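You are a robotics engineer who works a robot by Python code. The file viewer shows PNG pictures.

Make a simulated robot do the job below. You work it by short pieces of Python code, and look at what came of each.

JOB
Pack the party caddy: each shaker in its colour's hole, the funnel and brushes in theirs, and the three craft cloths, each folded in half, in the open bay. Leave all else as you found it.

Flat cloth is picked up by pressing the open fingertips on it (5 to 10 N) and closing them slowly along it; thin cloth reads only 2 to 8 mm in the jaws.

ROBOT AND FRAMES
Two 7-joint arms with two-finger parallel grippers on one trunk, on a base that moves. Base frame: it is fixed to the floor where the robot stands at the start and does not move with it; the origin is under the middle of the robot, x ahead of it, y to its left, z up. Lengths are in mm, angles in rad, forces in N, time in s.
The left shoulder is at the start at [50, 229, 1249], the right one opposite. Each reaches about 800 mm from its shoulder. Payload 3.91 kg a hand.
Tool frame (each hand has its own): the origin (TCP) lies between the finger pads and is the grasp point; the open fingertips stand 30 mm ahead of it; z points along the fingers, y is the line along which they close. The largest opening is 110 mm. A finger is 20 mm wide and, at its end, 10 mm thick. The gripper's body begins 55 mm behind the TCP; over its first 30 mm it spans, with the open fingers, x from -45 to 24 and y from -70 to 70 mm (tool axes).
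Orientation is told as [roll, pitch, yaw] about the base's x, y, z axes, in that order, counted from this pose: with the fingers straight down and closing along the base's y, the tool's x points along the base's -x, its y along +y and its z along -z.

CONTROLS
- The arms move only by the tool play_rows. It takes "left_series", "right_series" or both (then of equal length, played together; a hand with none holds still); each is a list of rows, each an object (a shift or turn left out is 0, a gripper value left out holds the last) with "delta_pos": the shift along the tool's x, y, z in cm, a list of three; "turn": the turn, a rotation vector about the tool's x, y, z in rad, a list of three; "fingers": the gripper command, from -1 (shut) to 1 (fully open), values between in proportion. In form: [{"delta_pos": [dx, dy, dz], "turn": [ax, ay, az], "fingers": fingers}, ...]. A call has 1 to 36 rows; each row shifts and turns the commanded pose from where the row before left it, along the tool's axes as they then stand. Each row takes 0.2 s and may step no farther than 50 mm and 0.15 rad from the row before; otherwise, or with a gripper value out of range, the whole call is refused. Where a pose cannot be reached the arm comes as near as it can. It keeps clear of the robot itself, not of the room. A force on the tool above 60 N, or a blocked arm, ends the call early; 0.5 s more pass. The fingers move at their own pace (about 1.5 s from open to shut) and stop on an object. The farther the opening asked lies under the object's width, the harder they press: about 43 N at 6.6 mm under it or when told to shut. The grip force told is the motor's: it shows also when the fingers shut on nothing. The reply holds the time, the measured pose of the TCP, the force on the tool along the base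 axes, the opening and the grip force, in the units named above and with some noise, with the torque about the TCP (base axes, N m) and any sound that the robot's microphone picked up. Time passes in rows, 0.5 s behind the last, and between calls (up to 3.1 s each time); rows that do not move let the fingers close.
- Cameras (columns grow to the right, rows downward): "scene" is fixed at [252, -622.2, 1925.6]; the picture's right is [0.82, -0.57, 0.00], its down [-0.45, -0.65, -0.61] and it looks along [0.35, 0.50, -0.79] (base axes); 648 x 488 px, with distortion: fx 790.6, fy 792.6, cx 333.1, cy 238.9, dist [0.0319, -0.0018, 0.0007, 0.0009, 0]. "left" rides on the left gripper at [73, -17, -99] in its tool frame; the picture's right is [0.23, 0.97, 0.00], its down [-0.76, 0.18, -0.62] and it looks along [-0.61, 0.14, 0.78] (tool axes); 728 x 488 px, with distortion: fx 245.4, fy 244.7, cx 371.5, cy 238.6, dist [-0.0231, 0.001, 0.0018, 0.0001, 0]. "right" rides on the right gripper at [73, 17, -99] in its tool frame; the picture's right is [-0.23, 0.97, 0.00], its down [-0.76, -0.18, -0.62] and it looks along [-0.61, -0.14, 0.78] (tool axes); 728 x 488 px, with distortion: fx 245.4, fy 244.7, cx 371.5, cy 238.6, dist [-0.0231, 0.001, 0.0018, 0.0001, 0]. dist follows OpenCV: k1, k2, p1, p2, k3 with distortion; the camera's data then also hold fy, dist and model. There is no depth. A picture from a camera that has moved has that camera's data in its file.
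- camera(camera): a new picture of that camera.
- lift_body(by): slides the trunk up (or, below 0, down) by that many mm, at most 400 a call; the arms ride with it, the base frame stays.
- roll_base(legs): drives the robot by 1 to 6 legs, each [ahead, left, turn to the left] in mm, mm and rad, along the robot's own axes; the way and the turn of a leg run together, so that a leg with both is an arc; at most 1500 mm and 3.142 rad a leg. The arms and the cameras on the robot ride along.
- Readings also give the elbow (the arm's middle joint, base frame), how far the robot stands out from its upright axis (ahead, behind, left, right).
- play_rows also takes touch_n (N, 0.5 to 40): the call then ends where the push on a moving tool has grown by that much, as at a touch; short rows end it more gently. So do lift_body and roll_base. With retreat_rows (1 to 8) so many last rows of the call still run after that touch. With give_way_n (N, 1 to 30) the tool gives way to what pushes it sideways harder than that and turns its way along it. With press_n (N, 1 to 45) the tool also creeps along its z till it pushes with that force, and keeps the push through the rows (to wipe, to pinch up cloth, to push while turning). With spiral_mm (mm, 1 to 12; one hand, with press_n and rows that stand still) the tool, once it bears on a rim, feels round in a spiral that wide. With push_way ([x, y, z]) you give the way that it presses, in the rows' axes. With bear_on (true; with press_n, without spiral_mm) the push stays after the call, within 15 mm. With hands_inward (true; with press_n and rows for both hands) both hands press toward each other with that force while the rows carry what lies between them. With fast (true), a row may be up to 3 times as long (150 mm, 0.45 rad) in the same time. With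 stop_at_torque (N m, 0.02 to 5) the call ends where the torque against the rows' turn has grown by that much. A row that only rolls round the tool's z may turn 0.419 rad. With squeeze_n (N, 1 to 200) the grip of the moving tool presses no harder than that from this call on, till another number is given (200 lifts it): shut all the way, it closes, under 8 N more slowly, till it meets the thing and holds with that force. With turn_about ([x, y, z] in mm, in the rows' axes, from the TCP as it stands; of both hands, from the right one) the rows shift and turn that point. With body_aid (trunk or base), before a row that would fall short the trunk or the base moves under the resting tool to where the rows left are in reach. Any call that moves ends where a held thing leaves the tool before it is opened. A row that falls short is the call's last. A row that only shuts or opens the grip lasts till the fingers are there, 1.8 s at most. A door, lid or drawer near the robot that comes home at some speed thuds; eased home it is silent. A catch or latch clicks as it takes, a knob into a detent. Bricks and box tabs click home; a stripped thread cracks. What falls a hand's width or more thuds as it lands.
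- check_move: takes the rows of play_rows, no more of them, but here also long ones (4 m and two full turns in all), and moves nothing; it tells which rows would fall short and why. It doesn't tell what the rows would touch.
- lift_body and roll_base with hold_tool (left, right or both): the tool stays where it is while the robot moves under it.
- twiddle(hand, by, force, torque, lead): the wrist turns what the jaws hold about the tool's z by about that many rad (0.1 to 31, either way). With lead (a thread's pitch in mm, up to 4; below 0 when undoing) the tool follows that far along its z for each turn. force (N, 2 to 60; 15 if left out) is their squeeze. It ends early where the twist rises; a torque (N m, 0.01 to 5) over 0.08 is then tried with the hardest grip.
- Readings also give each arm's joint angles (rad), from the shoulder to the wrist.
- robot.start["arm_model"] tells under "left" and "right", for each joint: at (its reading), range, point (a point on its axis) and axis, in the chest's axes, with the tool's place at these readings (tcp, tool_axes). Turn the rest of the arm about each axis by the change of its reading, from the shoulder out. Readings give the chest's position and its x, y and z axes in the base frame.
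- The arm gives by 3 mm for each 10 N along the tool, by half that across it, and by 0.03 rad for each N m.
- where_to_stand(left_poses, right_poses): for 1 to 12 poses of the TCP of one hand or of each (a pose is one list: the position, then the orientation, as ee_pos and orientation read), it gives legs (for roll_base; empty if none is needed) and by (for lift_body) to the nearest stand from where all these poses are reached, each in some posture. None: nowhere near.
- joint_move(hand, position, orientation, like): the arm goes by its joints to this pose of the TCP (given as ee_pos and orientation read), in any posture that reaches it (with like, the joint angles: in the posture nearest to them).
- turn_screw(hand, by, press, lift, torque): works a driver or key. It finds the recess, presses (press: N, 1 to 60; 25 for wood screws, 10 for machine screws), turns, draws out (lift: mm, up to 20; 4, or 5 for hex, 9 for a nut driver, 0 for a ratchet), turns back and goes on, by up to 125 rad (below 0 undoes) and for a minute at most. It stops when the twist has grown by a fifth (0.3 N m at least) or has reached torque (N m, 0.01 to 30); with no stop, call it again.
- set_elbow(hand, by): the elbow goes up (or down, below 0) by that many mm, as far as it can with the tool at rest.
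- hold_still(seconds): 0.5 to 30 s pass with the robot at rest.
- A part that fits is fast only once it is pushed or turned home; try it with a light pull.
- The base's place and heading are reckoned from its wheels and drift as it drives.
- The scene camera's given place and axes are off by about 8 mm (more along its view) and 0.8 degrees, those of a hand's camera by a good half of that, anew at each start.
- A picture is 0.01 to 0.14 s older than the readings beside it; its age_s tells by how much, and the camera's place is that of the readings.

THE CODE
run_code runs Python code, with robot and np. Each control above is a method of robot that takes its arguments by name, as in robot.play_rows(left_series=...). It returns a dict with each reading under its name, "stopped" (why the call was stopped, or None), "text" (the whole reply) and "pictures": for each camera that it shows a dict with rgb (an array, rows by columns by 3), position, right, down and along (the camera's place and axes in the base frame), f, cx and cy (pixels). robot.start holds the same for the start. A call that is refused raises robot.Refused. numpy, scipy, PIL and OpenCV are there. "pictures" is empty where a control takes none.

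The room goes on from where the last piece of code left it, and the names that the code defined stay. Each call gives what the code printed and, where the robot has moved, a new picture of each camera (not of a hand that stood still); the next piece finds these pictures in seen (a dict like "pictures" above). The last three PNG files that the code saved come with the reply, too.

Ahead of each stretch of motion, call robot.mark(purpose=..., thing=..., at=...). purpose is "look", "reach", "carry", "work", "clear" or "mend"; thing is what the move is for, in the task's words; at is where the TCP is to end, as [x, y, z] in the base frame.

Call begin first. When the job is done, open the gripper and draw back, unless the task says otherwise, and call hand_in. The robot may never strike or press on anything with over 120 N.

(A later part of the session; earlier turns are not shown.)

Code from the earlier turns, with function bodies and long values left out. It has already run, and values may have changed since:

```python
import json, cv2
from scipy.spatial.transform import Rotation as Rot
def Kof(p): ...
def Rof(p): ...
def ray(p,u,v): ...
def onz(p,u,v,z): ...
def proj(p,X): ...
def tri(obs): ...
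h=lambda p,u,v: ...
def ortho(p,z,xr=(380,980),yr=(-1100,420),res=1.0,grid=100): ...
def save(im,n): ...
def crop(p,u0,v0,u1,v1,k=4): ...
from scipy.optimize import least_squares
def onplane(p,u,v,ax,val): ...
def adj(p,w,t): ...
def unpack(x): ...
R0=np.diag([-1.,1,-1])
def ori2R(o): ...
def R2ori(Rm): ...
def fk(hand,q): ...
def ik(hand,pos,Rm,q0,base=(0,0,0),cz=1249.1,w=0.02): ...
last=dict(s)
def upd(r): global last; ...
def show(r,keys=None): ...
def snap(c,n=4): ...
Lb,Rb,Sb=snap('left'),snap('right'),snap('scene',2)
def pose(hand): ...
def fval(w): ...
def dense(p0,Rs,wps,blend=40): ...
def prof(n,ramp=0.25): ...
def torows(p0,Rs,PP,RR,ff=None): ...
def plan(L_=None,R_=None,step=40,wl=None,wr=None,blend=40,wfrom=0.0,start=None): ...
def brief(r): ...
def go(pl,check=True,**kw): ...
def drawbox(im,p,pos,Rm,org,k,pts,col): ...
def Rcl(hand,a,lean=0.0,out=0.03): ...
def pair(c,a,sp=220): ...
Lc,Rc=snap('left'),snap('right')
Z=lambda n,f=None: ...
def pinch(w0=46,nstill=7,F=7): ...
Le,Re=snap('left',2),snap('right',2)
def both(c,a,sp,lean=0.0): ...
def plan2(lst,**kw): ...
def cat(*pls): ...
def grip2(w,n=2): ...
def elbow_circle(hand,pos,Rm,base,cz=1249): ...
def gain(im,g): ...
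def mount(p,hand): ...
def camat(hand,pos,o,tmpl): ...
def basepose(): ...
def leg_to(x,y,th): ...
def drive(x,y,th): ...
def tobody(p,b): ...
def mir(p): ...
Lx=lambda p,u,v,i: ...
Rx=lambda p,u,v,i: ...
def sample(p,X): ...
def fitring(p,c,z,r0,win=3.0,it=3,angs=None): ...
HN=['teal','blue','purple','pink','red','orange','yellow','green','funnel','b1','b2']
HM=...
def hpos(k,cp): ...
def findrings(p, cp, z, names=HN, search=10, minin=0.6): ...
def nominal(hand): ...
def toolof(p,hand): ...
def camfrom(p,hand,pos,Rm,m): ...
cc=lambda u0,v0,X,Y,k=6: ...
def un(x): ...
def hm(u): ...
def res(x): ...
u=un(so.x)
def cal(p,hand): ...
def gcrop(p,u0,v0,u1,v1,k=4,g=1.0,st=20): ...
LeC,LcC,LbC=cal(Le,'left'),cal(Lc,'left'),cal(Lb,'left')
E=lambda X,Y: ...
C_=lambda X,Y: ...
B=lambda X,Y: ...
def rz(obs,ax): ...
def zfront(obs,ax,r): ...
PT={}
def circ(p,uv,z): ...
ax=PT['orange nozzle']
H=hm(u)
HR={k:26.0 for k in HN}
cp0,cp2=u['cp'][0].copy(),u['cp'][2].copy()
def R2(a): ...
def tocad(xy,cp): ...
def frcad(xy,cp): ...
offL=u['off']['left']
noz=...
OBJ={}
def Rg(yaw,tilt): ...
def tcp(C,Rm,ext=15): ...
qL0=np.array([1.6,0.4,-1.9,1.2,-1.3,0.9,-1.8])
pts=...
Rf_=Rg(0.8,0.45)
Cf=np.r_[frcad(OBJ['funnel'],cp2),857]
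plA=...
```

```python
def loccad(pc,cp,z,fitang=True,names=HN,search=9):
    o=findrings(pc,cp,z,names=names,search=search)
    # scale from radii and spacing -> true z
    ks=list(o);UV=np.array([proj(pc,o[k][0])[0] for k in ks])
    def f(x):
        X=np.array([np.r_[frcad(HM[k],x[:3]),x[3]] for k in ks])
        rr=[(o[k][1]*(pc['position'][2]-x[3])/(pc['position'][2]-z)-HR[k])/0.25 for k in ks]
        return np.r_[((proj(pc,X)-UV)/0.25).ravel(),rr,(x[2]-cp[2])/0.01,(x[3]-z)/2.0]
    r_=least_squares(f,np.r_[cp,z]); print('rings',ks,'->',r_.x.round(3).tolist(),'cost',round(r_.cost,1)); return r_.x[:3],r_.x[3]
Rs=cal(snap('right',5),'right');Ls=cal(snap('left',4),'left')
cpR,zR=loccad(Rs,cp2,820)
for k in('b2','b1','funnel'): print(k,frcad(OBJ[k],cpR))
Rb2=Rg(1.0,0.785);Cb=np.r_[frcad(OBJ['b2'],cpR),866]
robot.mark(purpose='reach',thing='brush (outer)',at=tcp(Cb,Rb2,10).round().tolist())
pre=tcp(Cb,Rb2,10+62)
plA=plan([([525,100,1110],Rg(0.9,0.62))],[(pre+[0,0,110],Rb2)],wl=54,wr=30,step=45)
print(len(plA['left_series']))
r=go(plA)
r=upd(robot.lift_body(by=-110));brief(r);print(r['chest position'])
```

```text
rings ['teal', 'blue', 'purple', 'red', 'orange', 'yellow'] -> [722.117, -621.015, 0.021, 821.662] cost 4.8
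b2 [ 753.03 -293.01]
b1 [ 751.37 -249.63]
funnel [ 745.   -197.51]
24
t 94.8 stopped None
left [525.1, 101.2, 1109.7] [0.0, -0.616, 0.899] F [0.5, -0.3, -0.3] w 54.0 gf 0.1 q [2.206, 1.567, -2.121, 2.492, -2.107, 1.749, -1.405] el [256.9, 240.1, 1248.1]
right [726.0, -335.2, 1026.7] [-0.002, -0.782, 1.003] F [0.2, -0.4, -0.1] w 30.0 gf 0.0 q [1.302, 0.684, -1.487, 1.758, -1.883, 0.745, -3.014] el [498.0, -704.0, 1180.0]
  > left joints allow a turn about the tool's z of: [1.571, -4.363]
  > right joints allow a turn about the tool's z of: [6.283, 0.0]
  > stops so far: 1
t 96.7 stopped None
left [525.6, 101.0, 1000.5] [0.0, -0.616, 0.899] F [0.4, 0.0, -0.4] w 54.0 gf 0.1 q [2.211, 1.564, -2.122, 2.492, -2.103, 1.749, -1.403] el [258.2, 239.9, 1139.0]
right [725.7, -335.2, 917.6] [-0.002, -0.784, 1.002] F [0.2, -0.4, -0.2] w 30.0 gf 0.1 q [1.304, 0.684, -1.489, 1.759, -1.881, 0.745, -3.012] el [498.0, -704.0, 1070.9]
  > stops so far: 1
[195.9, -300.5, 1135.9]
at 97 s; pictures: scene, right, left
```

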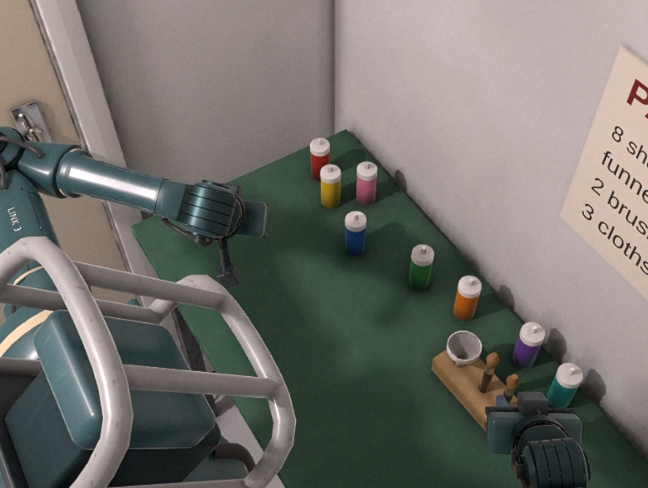

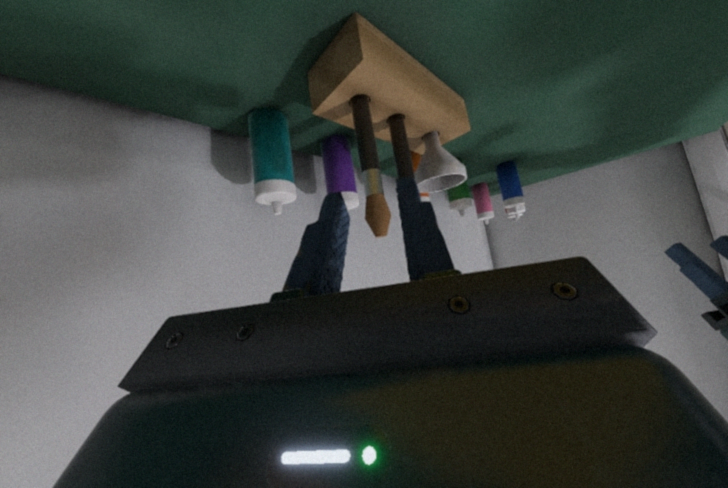

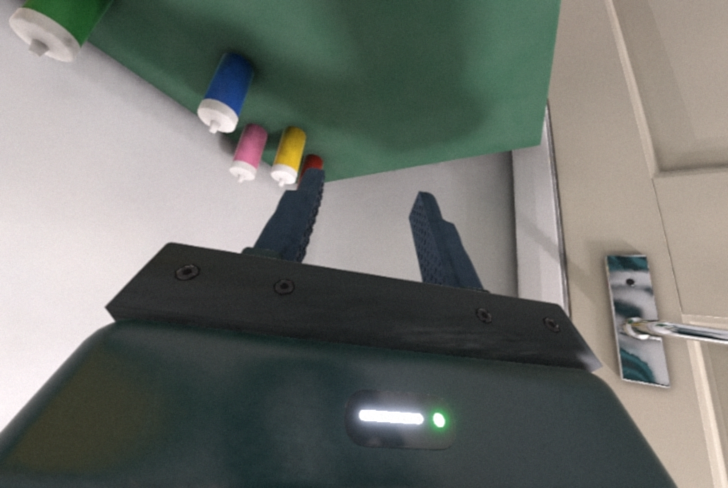

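```python
PROF={'brush':[(34,6.5),(89,6.5),(107,6.8),(123,9.5),(136,4.2)],'funnel':[(34,7),(50,7.5),(78,25),(88,25.3)],'shaker':[(0,17),(70,17),(70,18.3),(82,18.3)]}
def circ3(c,z,r,n=48):
    t=np.linspace(0,2*np.pi,n);return np.c_[c[0]+r*np.cos(t),c[1]+r*np.sin(t),np.full(n,z)]
def overlay(p,items,box,k=5,g=1.0):
    im=gcrop(p,*box,k,g)
    for kind,c,z0 in items:
        for zz,rr in (PROF[kind] if isinstance(kind,str) else kind):
            uv=(proj(p,circ3(c,z0+zz,rr))-box[:2]+.5)*k
            for q in uv: cv2.circle(im,(int(q[0]),int(q[1])),1,(255,0,255),-1)
    return im
Rt=cal(snap('right',8),'right');Lt=cal(snap('left',6),'left')
zT={'right':776.0,'left':780.5}
it=[('brush',frcad(OBJ[k],cpR),776) for k in('b1','b2')]+[('funnel',frcad(OBJ['funnel'],cpR),776)]+[('shaker',frcad(OBJ[k],cpR),776) for k in('teal','purple')]
save(overlay(Rt,it,(235,60,485,260),6,1.9),'a.png')
```

```text
at 97 s; pictures: a.png
```

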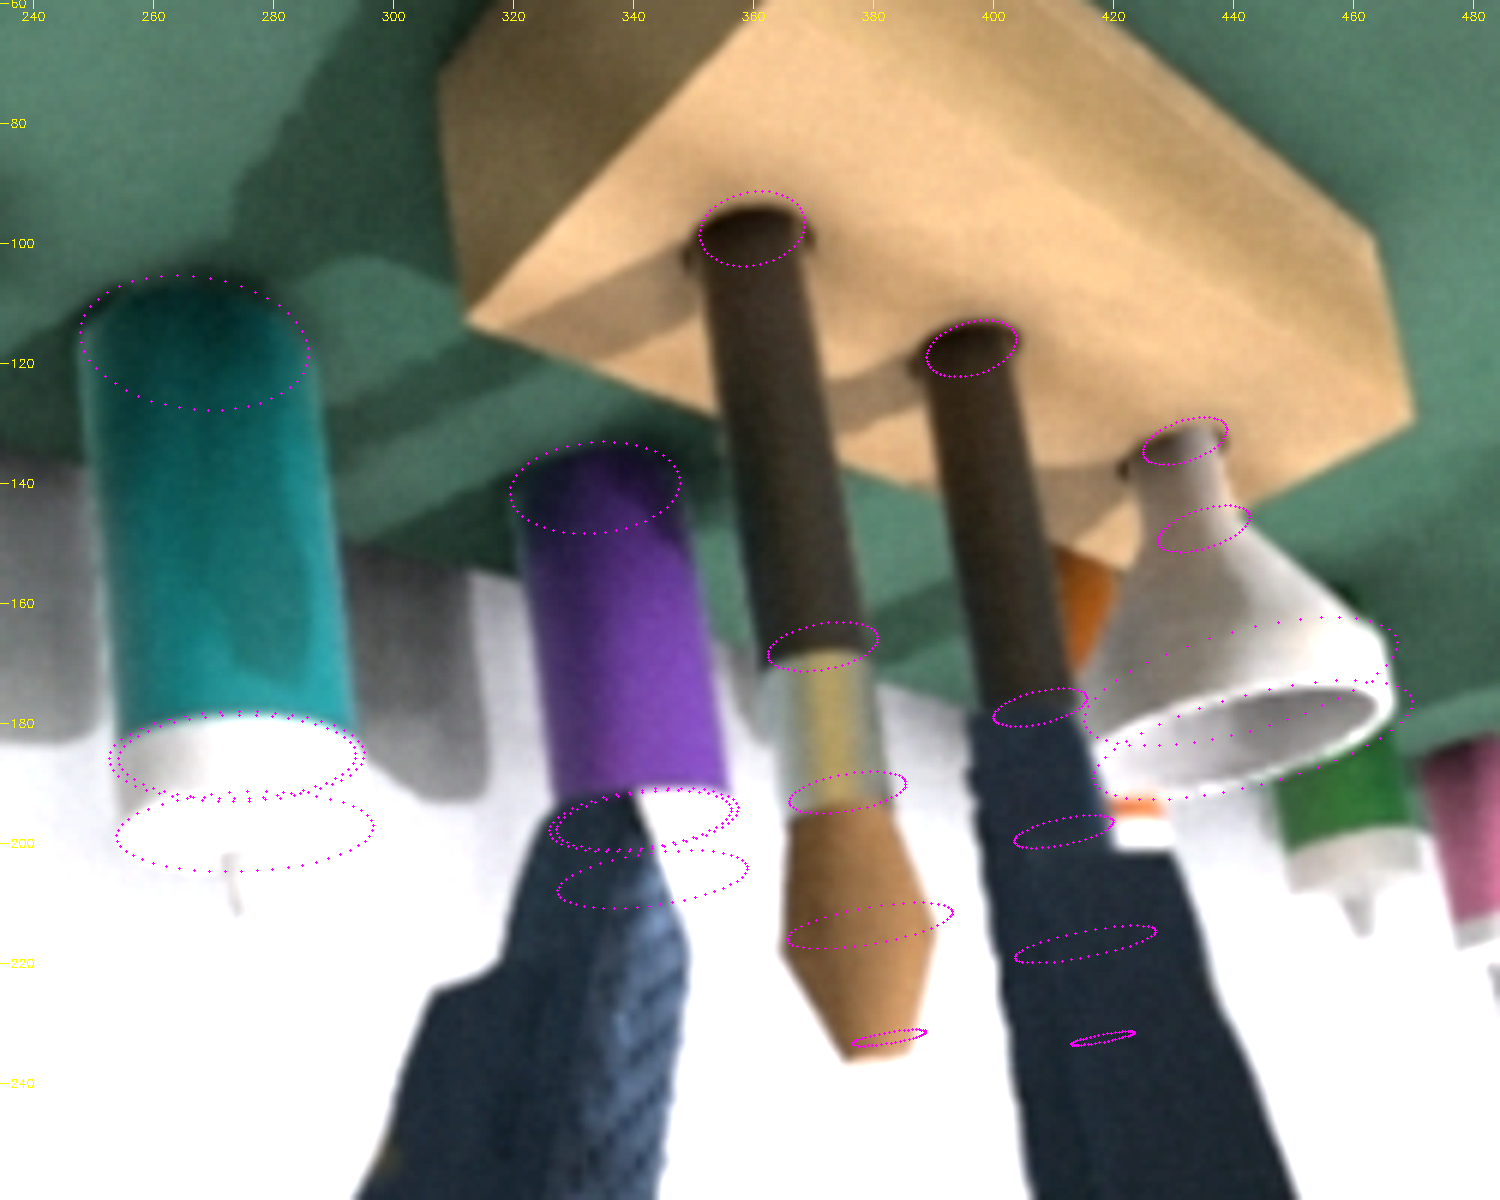

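```python
def close(hand,F,n=2):
    r=upd(robot.play_rows(**{hand+'_series':Z(n,-1)},squeeze_n=F)); brief(r); return r
def one(hand,wps,**kw):
    w=kw.pop('w',None)
    return plan(wps,None,wl=w,**kw) if hand=='left' else plan(None,wps,wr=w,**kw)
def brief(r,hands=None):
    print('t',r.get('t'),'stopped',r['stopped'])
    for hnd in (hands or ACT):
        if hnd+'_ee_pos' in r: print(hnd,r[hnd+'_ee_pos'],r[hnd+'_orientation'],'F',r[hnd+'_contact_force'],'w',r[hnd+'_grip_width'],'gf',r[hnd+'_gripper_force'],'q',r[hnd+'_joint angles'],'el',r[hnd+'_elbow'])
    known=('t:','left_','right_','trunk','robot x','stands','chest','left joints','right joints','stops so far')
    for l in r['text'].split('\n'):
        if not l.startswith(known) or ('mean' in l and l.split('_')[0] in (hands or ACT)): print('  >',l)
ACT=('right',)
Rb2=Rg(0.97,0.785);Cb=np.r_[frcad(OBJ['b2'],cpR),870]-1.3*Rb2[:,1]
r=go(one('right',[(tcp(Cb,Rb2,10),Rb2)],step=20))
r=close('right',15)
assert 9<r['right_grip_width']<17
Rp2=Rg(-0.45,0.785);Ch=np.r_[hpos('b2',cpR),925]
robot.mark(purpose='carry',thing='brush (outer)',at=tcp(np.r_[Ch[:2],872],Rp2,10).round().tolist())
p0=pose('right')[0]
r=go(one('right',[(p0+[0,0,72],Rb2),(tcp(Ch+[0,0,17],Rp2,10),Rp2),(tcp(Ch,Rp2,10),Rp2)],step=42,blend=28))
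Ru=cal(snap('right',8),'right')
```

```text
t 98.0 stopped None
right [750.4, -299.1, 876.1] [0.002, -0.78, 0.967] F [0.2, -0.5, 0.1] w 30.0 gf 0.0 q [1.248, 0.527, -1.517, 1.578, -1.969, 0.691, -2.974] el [517.0, -661.9, 1049.0]
t 99.9 stopped None
right [750.4, -299.2, 876.3] [0.002, -0.78, 0.967] F [0.1, -0.5, 0.0] w 13.6 gf 12.5 q [1.248, 0.527, -1.515, 1.578, -1.969, 0.691, -2.972] el [517.0, -661.9, 1049.0]
  > right_mean force: [0.22, -0.5, 0.04]
t 104.7 stopped None
right [656.4, -887.3, 930.0] [-0.002, -0.786, -0.45] F [0.1, 0.1, 0.3] w 13.6 gf 12.0 q [1.07, 1.677, -1.344, 1.758, -2.199, 0.691, -2.218] el [246.1, -839.1, 1146.0]
at 105 s; pictures: scene, right
```

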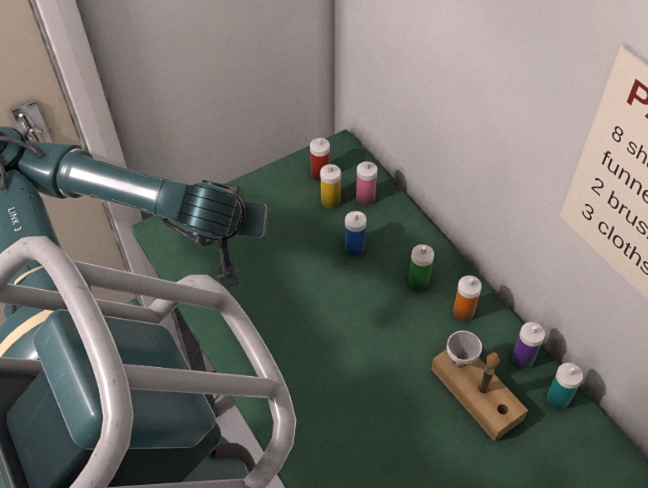

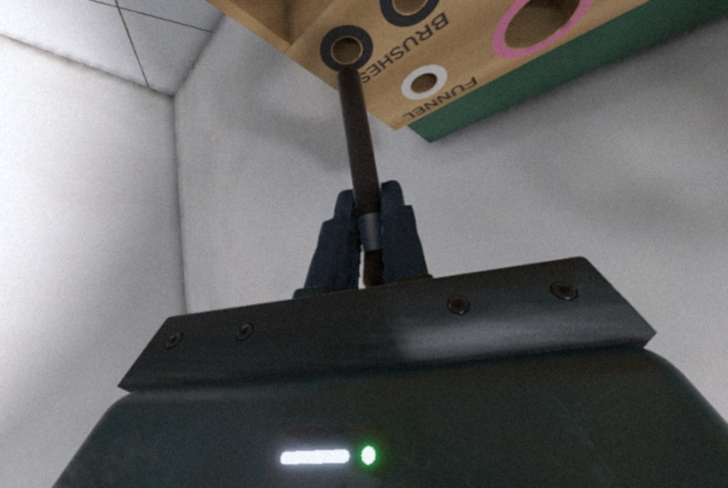

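```python
cpU,zU=loccad(Ru,cpR,zR,names=['b1','b2','funnel','pink'],search=5)
print('hole',hpos('b2',cpU),'told C',pose('right')[0]+10*pose('right')[1][:,2])
Cn=Ru['tool'][0]+10*Ru['tool'][1][:,2]
it=[([(-87,6.5),(-60,6.5),(-30,6.5),(-3,6.5)],Cn,Cn[2]),([(0,8.5),(0,15.3)],hpos('b2',cpU),zU)]
save(overlay(Ru,it,(290,10,430,250),5,2.2),'a.png')
```

```text
rings ['b2', 'funnel', 'pink'] -> [724.444, -620.621, 0.024, 821.692] cost 1.0
hole [ 665.81 -889.37] told C [ 662.76 -890.4   922.93]
at 105 s; pictures: a.png
```

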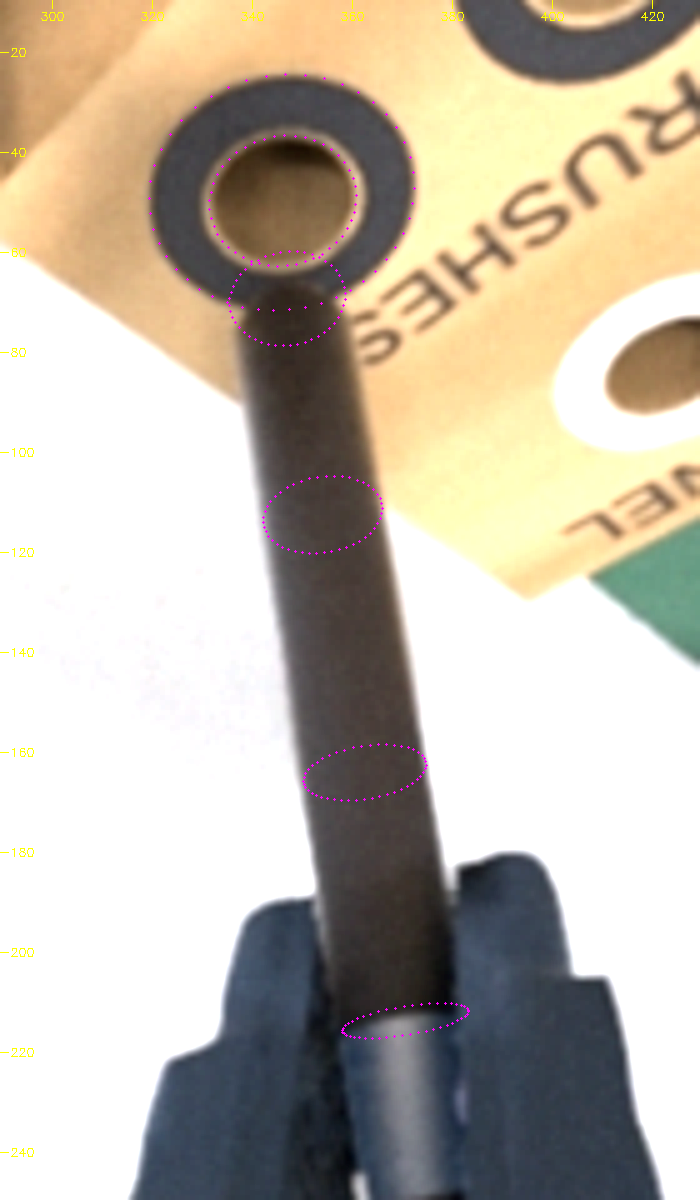

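```python
def insert(hand,dxy,zs,touch=3.0,Rm=None,nal=2):
    """zs: successive downward steps (mm); the sideways correction is spread over the first nal rows"""
    p0,Rs_=pose(hand);PP=[];z=0
    for i,d in enumerate(zs):
        z+=d;f=min(1,(i+1)/nal);PP.append(p0+[dxy[0]*f,dxy[1]*f,-z])
    rows=torows(p0,Rs_,PP,[Rs_]*len(PP))
    r=upd(robot.play_rows(**{hand+'_series':rows},touch_n=touch));brief(r);print('went down',round(p0[2]-r[hand+'_ee_pos'][2],1));return r
d=hpos('b2',cpU)-Cn[:2]-0.4*Ru['tool'][1][:2,1];print(d)
r=insert('right',d,[3,4,4,2.5,2.5,2.5,3,5,5,5,5,5,3,2,2,2,2,2])
```

```text
[ 2.31 -0.45]
t 106.5 stopped stopped in row 6 (right hand): the force on the tool changed by as much as was asked; the commanded pose now lies on the row's line, as far along as the tool got
right [659.1, -887.2, 916.9] [-0.003, -0.786, -0.448] F [0.0, 0.0, 0.8] w 13.6 gf 12.9 q [1.049, 1.655, -1.358, 1.737, -2.232, 0.665, -2.187] el [251.9, -838.9, 1143.0]
  > stopped in row 6 (right hand): the force on the tool changed by as much as was asked; the commanded pose now lies on the row's line, as far along as the tool got
went down 13.1
at 106 s; pictures: scene, right
```

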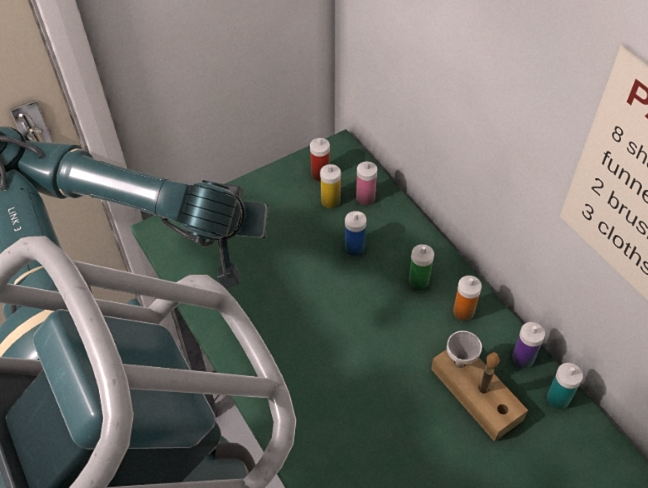

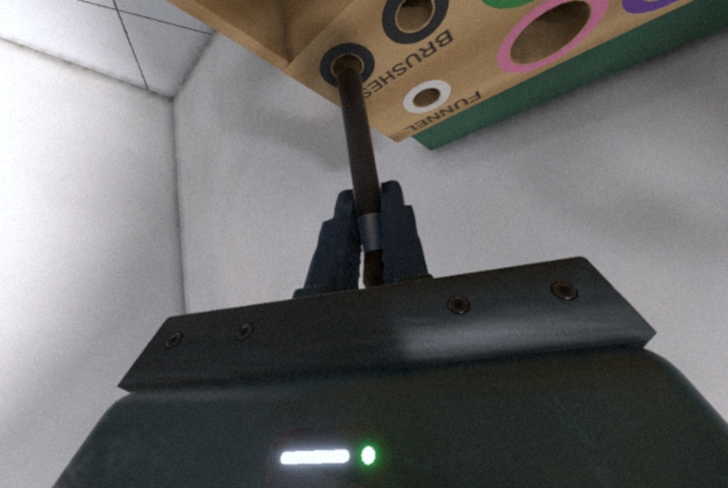

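```python
Rv=cal(snap('right',10),'right')
cpV,zV=loccad(Rv,cpU,zU,names=['b1','b2','funnel','pink'],search=4)
hb=hpos('b2',cpV);Cn=Rv['tool'][0]+10*Rv['tool'][1][:,2];print(hb,Cn)
im=gain(ortho(Rv,zV,(hb[0]-25,hb[0]+35),(hb[1]-30,hb[1]+30),0.07,0),2.8).copy()
for rr in (6.3,8.0): cv2.circle(im,(int(30/0.07),int(35/0.07)),int(rr/0.07),(255,0,255),1)
save(im,'a.png')
```

```text
rings ['b1', 'b2', 'funnel', 'pink'] -> [724.716, -620.697, 0.024, 821.834] cost 2.4
[ 666.11 -889.46] [ 666.33 -889.78  909.93]
at 106 s; pictures: a.png
```

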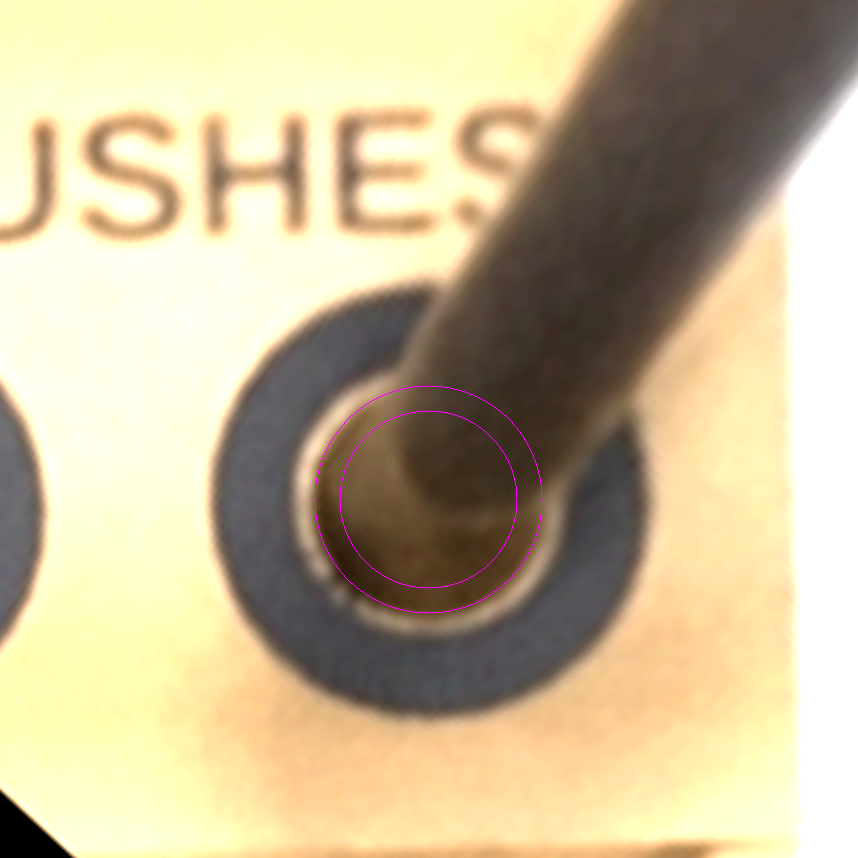

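```python
print(last['t'],pose('right'))
p0,Rs_=pose('right');C0=p0+10*Rs_[:,2]
end=np.r_[hb+[4.5,-3.4],zV]; endT=Rs_.T@(end-Cn)
Rn_=Rg(-0.45,0.735)
C1=np.r_[hb,zV+1.5]-Rn_@endT+(C0-Cn); print(C0,C1)
p1=tcp(C1,Rn_,10);Rh_=Rg(-0.45,0.76)
PP=[p0+[0,0,1.5],(p0+p1)/2+[0,0,1],p1,p1];RR=[Rs_,Rh_,Rn_,Rn_];z=0
for d in [2,2,2,3,4,5,5,5,4,3,2,2,2,2,2]:
    z+=d;PP.append(p1-[0,0,z]);RR.append(Rn_)
robot.mark(purpose='mend',thing='brush (outer)',at=(p1-[0,0,42]).round().tolist())
r=upd(robot.play_rows(right_series=torows(p0,Rs_,PP,RR),touch_n=3));brief(r);print('down',p1[2]-r['right_ee_pos'][2])
```

```text
106.5 (array([ 659.1, -887.2,  916.9]), array([[-0.64,  0.44,  0.64],
       [ 0.31,  0.9 , -0.31],
       [-0.71, -0.  , -0.71]]))
[ 665.46 -890.29  909.83] [ 664.93 -889.02  911.49]
t 110.8 stopped stopped in row 19 (right hand): the force on the tool changed by as much as was asked; the commanded pose now lies on the row's line, as far along as the tool got
right [659.0, -886.8, 879.5] [0.003, -0.736, -0.454] F [-0.1, 0.0, 0.9] w 13.6 gf 13.0 q [0.995, 1.604, -1.382, 1.677, -2.232, 0.625, -2.173] el [266.0, -838.7, 1134.0]
  > stopped in row 19 (right hand): the force on the tool changed by as much as was asked; the commanded pose now lies on the row's line, as far along as the tool got
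down 39.403823271995975
at 111 s; pictures: scene, right
```

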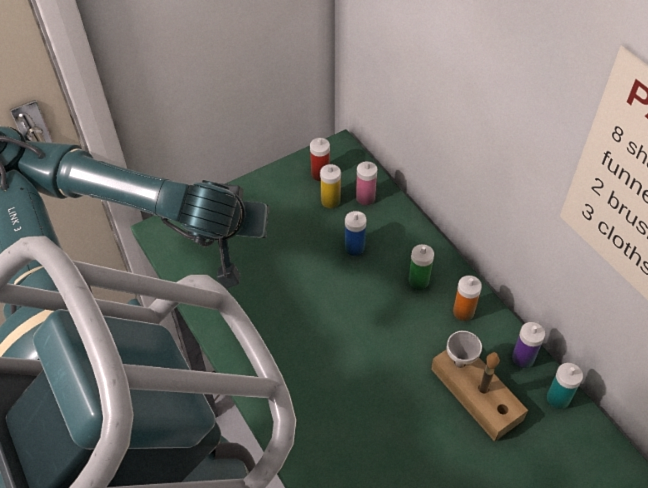

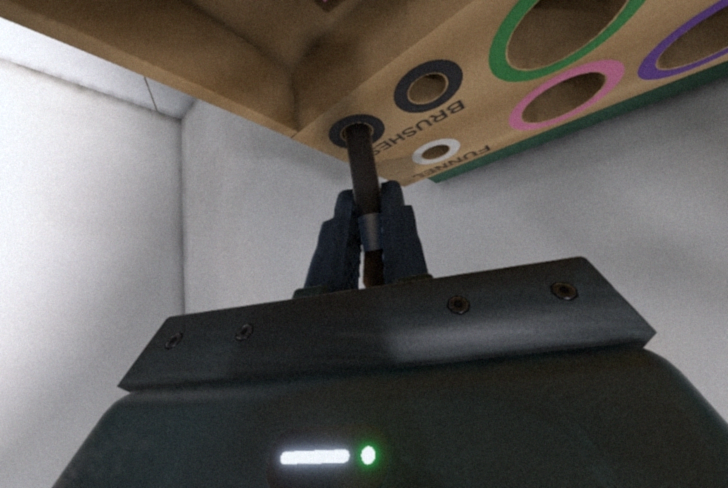

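```python
def opn(hand,w,n=2): return {hand+'_series':Z(n,fval(w))}
robot.mark(purpose='clear',thing='brush (outer)',at=[618,-866,940])
p0,Rs_=pose('right')
Rb1=Rg(0.97,0.785);Cb=np.r_[frcad(OBJ['b1'],cpR),872]-1.3*Rb1[:,1]
pre=tcp(Cb,Rb1,10+55)
pl=one('right',[(p0-75*Rs_[:,2],Rs_),(pre+[-15,-40,15],Rg(0.9,0.785)),(pre,Rb1)],step=45,blend=30)
n1=4
ser=opn('right',30)['right_series']+pl['right_series'];print(len(ser))
robot.mark(purpose='reach',thing='brush (inner)',at=tcp(Cb,Rb1,10).round().tolist())
r=go({'right_series':ser})
Rw=cal(snap('right',8),'right')
it=[('brush',frcad(OBJ['b1'],cpR),778),('funnel',frcad(OBJ['funnel'],cpR),778),([(34,8)],frcad(OBJ['b2'],cpR),778)]
save(overlay(Rw,it,(290,40,490,260),5,1.9),'a.png')
```

```text
21
t 115.8 stopped None
right [724.8, -288.7, 920.0] [-0.002, -0.792, 0.974] F [0.1, -0.6, -0.2] w 30.4 gf 0.0 q [1.208, 0.545, -1.368, 1.728, -2.056, 0.852, -2.889] el [511.8, -668.1, 1041.9]
at 116 s; pictures: scene, right, a.png
```

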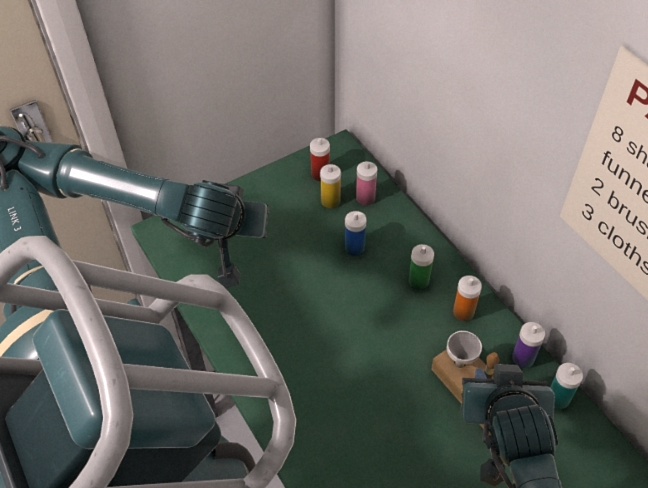

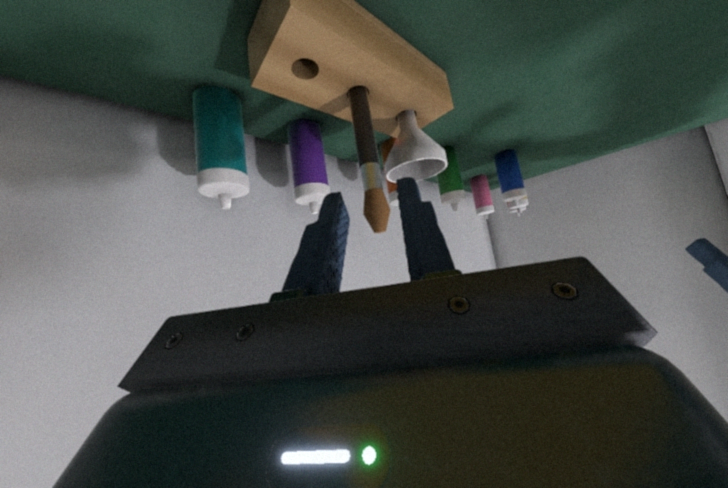

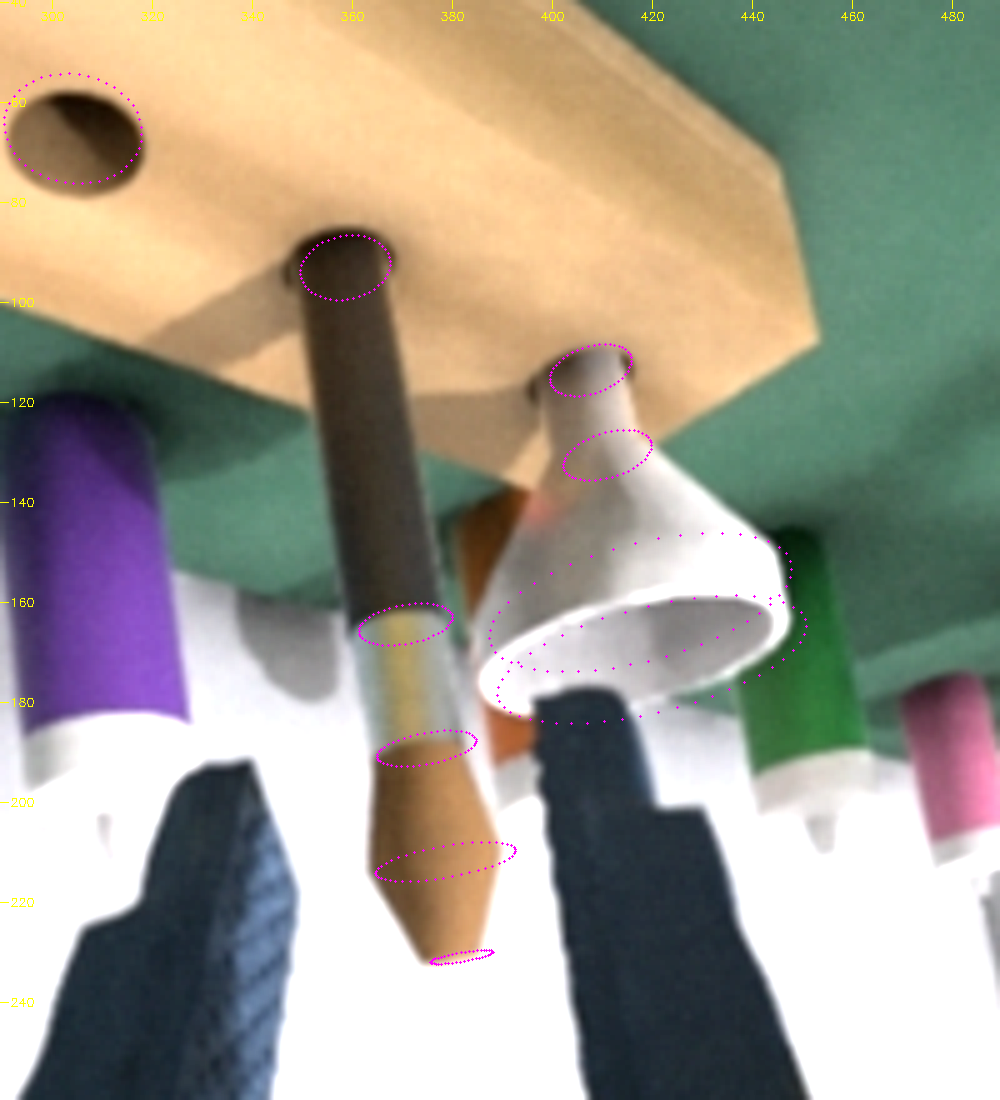

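```python
Cb=np.r_[frcad(OBJ['b1'],cpR),872]-1.0*Rb1[:,1]
r=go(one('right',[(tcp(Cb,Rb1,10),Rb1)],step=20))
r=close('right',15)
assert 9<r['right_grip_width']<17
Rp1=Rg(-1.0,0.785);Ch=np.r_[hpos('b1',cpV),821.8+90+6]
robot.mark(purpose='carry',thing='brush (inner)',at=tcp(np.r_[Ch[:2],874],Rp1,10).round().tolist())
p0=pose('right')[0]
r=go(one('right',[(p0+[0,0,72],Rb1),(tcp(Ch+[0,0,26],Rp1,10),Rp1),(tcp(Ch+[0,0,1],Rp1,10),Rp1)],step=44,blend=28))
Rx_=cal(snap('right',10),'right')
cpX,zX=loccad(Rx_,cpV,zV,names=['b1','funnel','pink','green'],search=5)
hb=hpos('b1',cpX);Cn=Rx_['tool'][0]+10*Rx_['tool'][1][:,2];print(hb,Cn,pose('right')[0]+10*pose('right')[1][:,2])
def orthoat(p,z,c,radii,g,half=30,res=0.08):
    im=gain(ortho(p,z,(c[0]-half,c[0]+half),(c[1]-half,c[1]+half),res,0),g).copy();m=int(round(half/res))
    for rr in radii:
        for t in np.linspace(0,2*np.pi,60): cv2.circle(im,(int(m+rr/res*np.cos(t)),int(m+rr/res*np.sin(t))),1,(255,0,255),-1)
    cv2.drawMarker(im,(m,m),(0,255,255),0,12,1);return im
save(np.hstack([orthoat(Rx_,zX,hb,(8.0,15.3),2.6),orthoat(Rx_,Cn[2]-90,hb,(5.5,),2.6)]),'a.png')
```

```text
t 117.0 stopped None
right [748.2, -256.0, 879.1] [0.009, -0.785, 0.965] F [0.2, -0.7, 0.7] w 30.4 gf 0.0 q [1.169, 0.405, -1.403, 1.524, -2.068, 0.778, -2.946] el [523.1, -627.9, 1024.9]
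t 118.7 stopped None
right [748.5, -256.6, 878.5] [0.011, -0.784, 0.965] F [0.2, -0.5, -0.1] w 13.6 gf 12.0 q [1.169, 0.405, -1.405, 1.522, -2.066, 0.778, -2.948] el [523.1, -627.9, 1024.9]
  > right_mean force: [0.22, -0.47, 0.0]
t 123.5 stopped None
right [660.1, -839.9, 928.5] [0.0, -0.79, -1.002] F [0.0, 0.2, 0.3] w 13.6 gf 12.1 q [0.99, 1.436, -1.175, 1.855, -2.496, 1.367, -1.559] el [309.8, -832.0, 1109.8]
rings ['b1', 'funnel'] -> [723.885, -622.715, 0.024, 821.973] cost 0.2
[ 664.34 -849.31] [ 664.68 -845.    921.48] [ 663.93 -845.89  921.46]
at 124 s; pictures: scene, right, a.png
```

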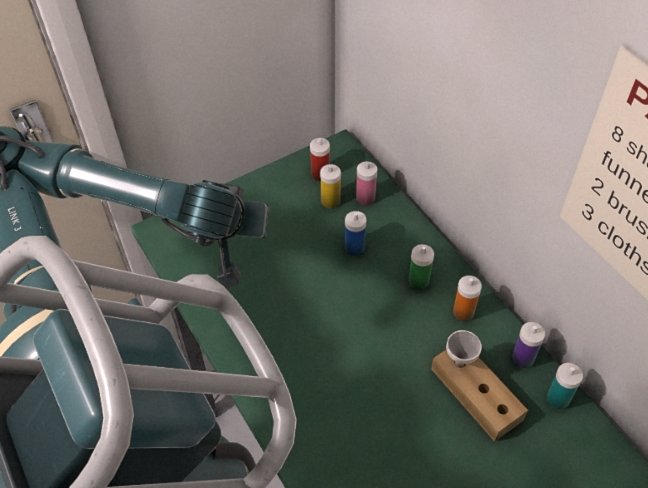

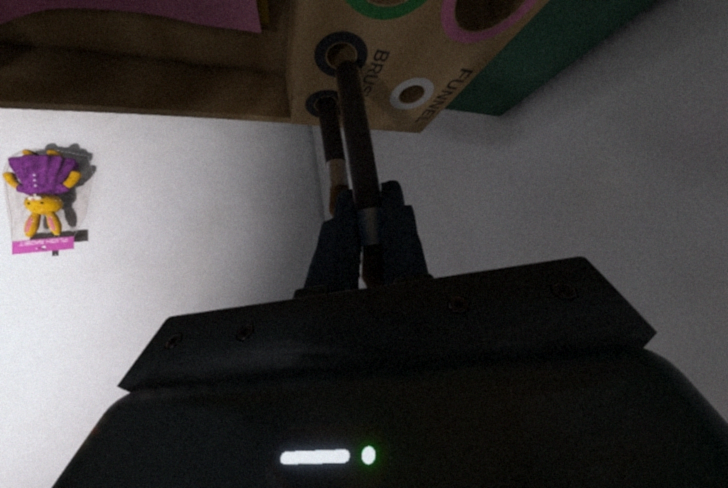

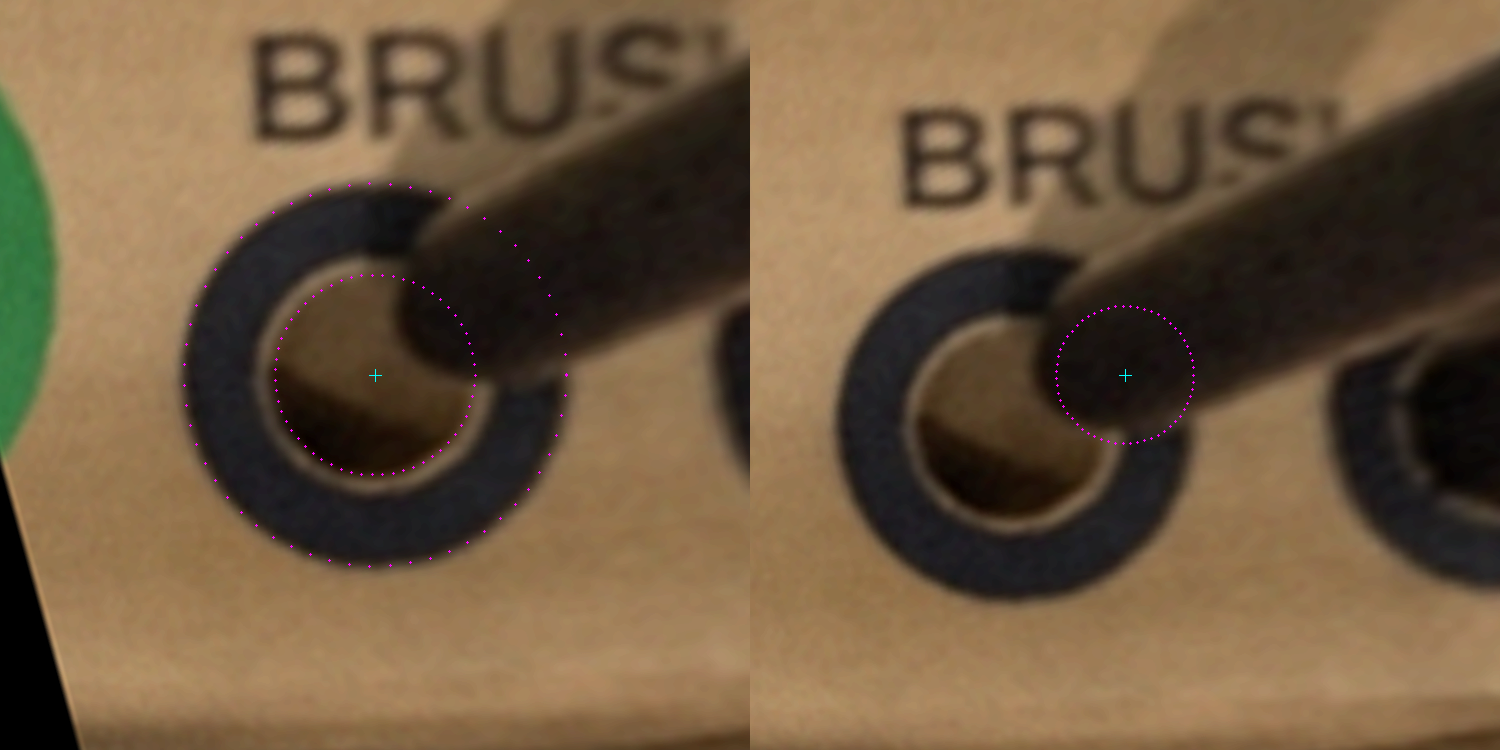

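```python
r=insert('right',[-1.2,-1.7],[2,3,2.5,2.5,3,4,5,5,5,5,4,3,2,2,2,2])
```

```text
t 127.2 stopped stopped in row 16 (right hand): the force on the tool changed by as much as was asked; the commanded pose now lies on the row's line, as far along as the tool got
right [658.6, -840.9, 881.8] [-0.002, -0.791, -0.998] F [-0.1, 0.2, 0.7] w 13.6 gf 11.8 q [0.909, 1.403, -1.22, 1.81, -2.571, 1.285, -1.475] el [315.0, -830.0, 1099.2]
  > stopped in row 16 (right hand): the force on the tool changed by as much as was asked; the commanded pose now lies on the row's line, as far along as the tool got
went down 46.7
at 127 s; pictures: scene, right
```

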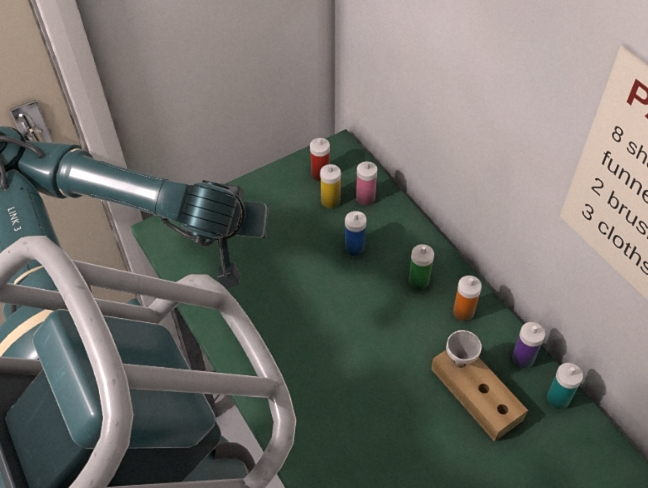

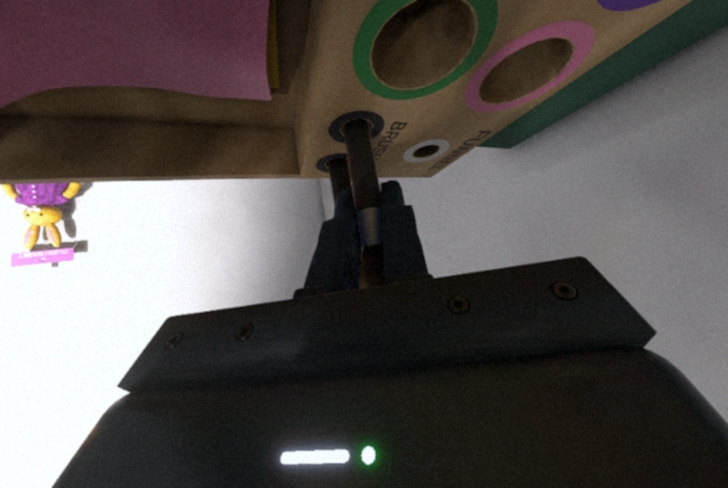

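```python
robot.mark(purpose='clear',thing='brush (inner)',at=[630,-796,935])
p0,Rs_=pose('right')
Rf_=Rg(0.55,0.25);Cf=np.array([747.3,-199.1,860.5])
pre=tcp(Cf,Rf_,15+45)
pl=one('right',[(p0-75*Rs_[:,2],Rs_),(pre+[-8,-30,25],Rg(0.5,0.27)),(pre,Rf_)],step=45,blend=30,w=70,wfrom=0.3)
robot.mark(purpose='reach',thing='funnel',at=tcp(Cf,Rf_,15).round().tolist())
r=go(cat(opn('right',28),pl))
Ry_=cal(snap('right',8),'right')
it=[('funnel',Cf,778),([(34,8)],frcad(OBJ['b1'],cpR),778)]
save(overlay(Ry_,it,(270,40,470,240),5,1.9),'a.png')
for z in (862,865,868): 
    f=fitring(Ry_,Cf,z,25,win=4);print(z,f and f[:3])
```

```text
t 132.4 stopped None
right [735.7, -207.8, 919.7] [0.0, -0.249, 0.548] F [0.0, -0.2, 0.1] w 70.0 gf 0.2 q [1.319, -0.035, -1.285, 1.134, -2.061, 1.511, -2.571] el [550.0, -493.1, 1066.0]
862 (array([ 749.86, -194.95,  862.  ]), np.float64(26.134095700360053), np.float64(0.4222222222222222))
865 (array([ 747.9 , -195.79,  865.  ]), np.float64(25.452861522814853), np.float64(0.7111111111111111))
868 (array([ 746.81, -196.53,  868.  ]), np.float64(23.9679996507065), np.float64(0.6333333333333333))
at 132 s; pictures: scene, right, a.png
```

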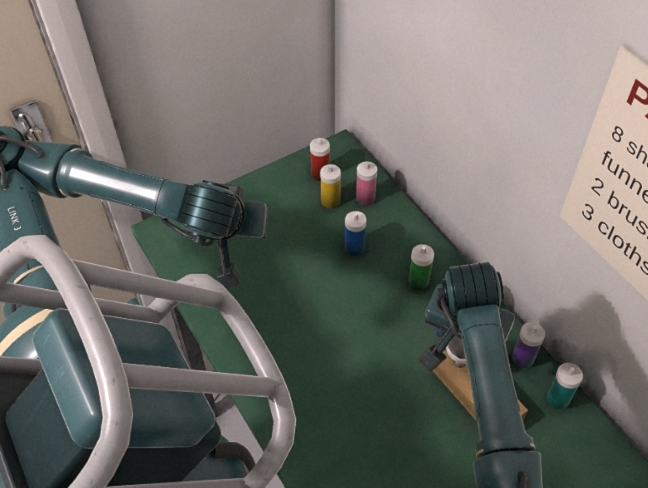

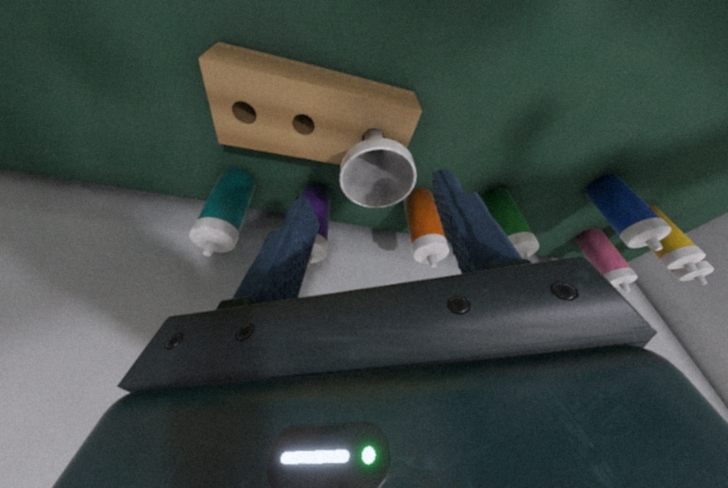

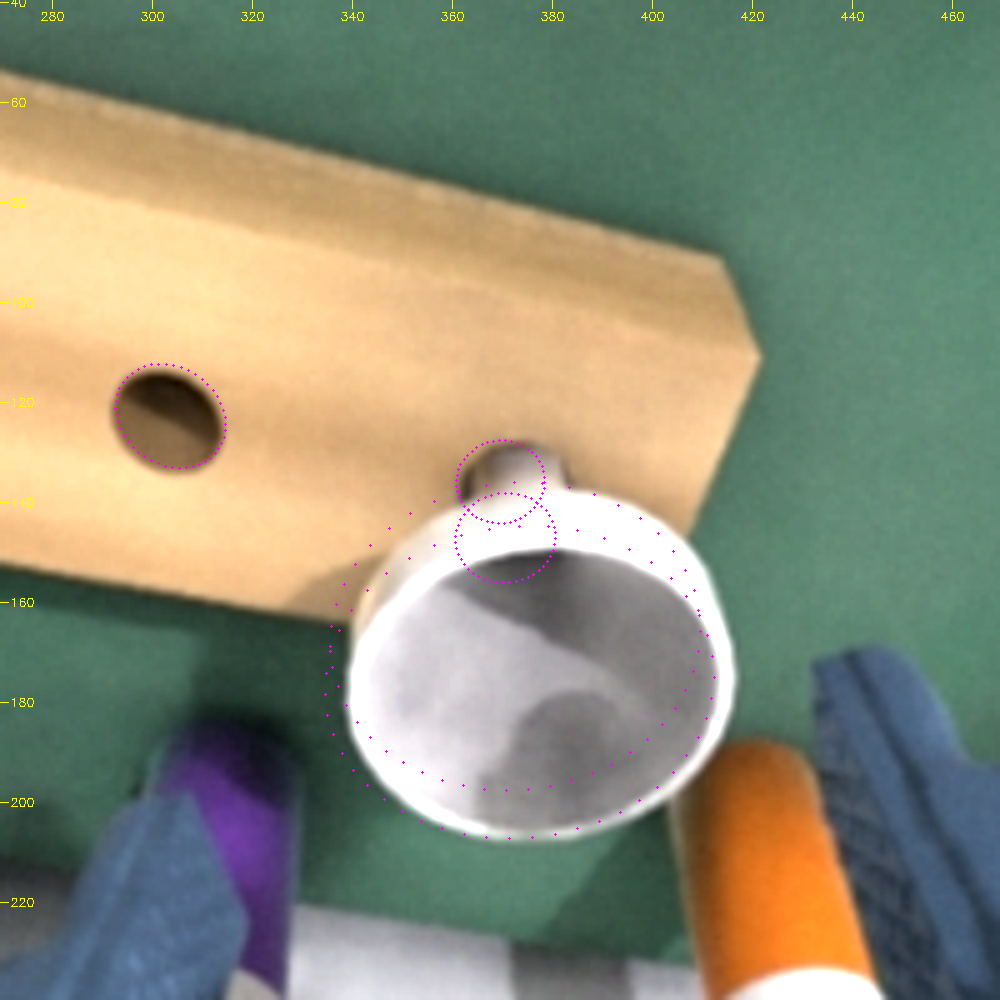

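```python
Cf=np.array([747.5,-196.0,860.0])
r=go(one('right',[(tcp(Cf,Rf_,15),Rf_)],step=18))
r=close('right',9)
assert 44<r['right_grip_width']<55
Rpf=Rg(0.0,0.25);Ch=np.r_[hpos('funnel',cpV),909]
robot.mark(purpose='carry',thing='funnel',at=tcp(np.r_[Ch[:2],862],Rpf,15).round().tolist())
p0=pose('right')[0]
r=go(one('right',[(p0+[0,0,70],Rf_),(tcp(Ch+[0,0,21],Rpf,15),Rpf),(tcp(Ch,Rpf,15),Rpf)],step=44,blend=26))
Rz_=cal(snap('right',10),'right')
cpZ,zZ=loccad(Rz_,cpV,zV,names=['funnel','pink','green','purple','yellow'],search=5)
hb=hpos('funnel',cpZ);Cn=Rz_['tool'][0]+15*Rz_['tool'][1][:,2];print(hb,Cn)
save(np.hstack([orthoat(Rz_,zZ,hb,(9.5,16.7),2.0),orthoat(Rz_,Cn[2]-78,hb,(6.5,),2.0)]),'a.png')
```

```text
t 133.6 stopped None
right [744.9, -197.6, 873.6] [0.0, -0.249, 0.548] F [0.2, 0.0, 0.2] w 70.0 gf 0.0 q [1.267, -0.091, -1.333, 1.005, -2.091, 1.405, -2.616] el [544.0, -475.9, 1050.1]
t 135.6 stopped None
right [744.7, -197.4, 873.6] [0.0, -0.249, 0.548] F [0.1, -0.2, 0.1] w 50.4 gf 8.0 q [1.267, -0.091, -1.333, 1.005, -2.091, 1.405, -2.616] el [544.0, -475.9, 1050.1]
  > right_mean force: [0.1, -0.07, 0.11]
CHECK: right hand would fall short: row 18, 19, 20 (row 18: joint 7 at its end (1 is at the shoulder); short by 41.0 mm and 0.035 rad; another posture of the arm reaches the last pose; with body_aid the robot looks for a place from which the rows are in reach)
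Traceback (most recent call last):
  File "code52", line 9, in <module>
    r=go(one('right',[(p0+[0,0,70],Rf_),(tcp(Ch+[0,0,21],Rpf,15),Rpf),(tcp(Ch,Rpf,15),Rpf)],step=44,blend=26))
  File "code9", line 55, in go
    if 'every row is in reach' not in c['text']: print('CHECK:',c['text']); raise RuntimeError('not in reach')
                                                                            ^^^^^^^^^^^^^^^^^^^^^^^^^^^^^^^^^^
RuntimeError: not in reach
at 136 s; pictures: scene, right
```

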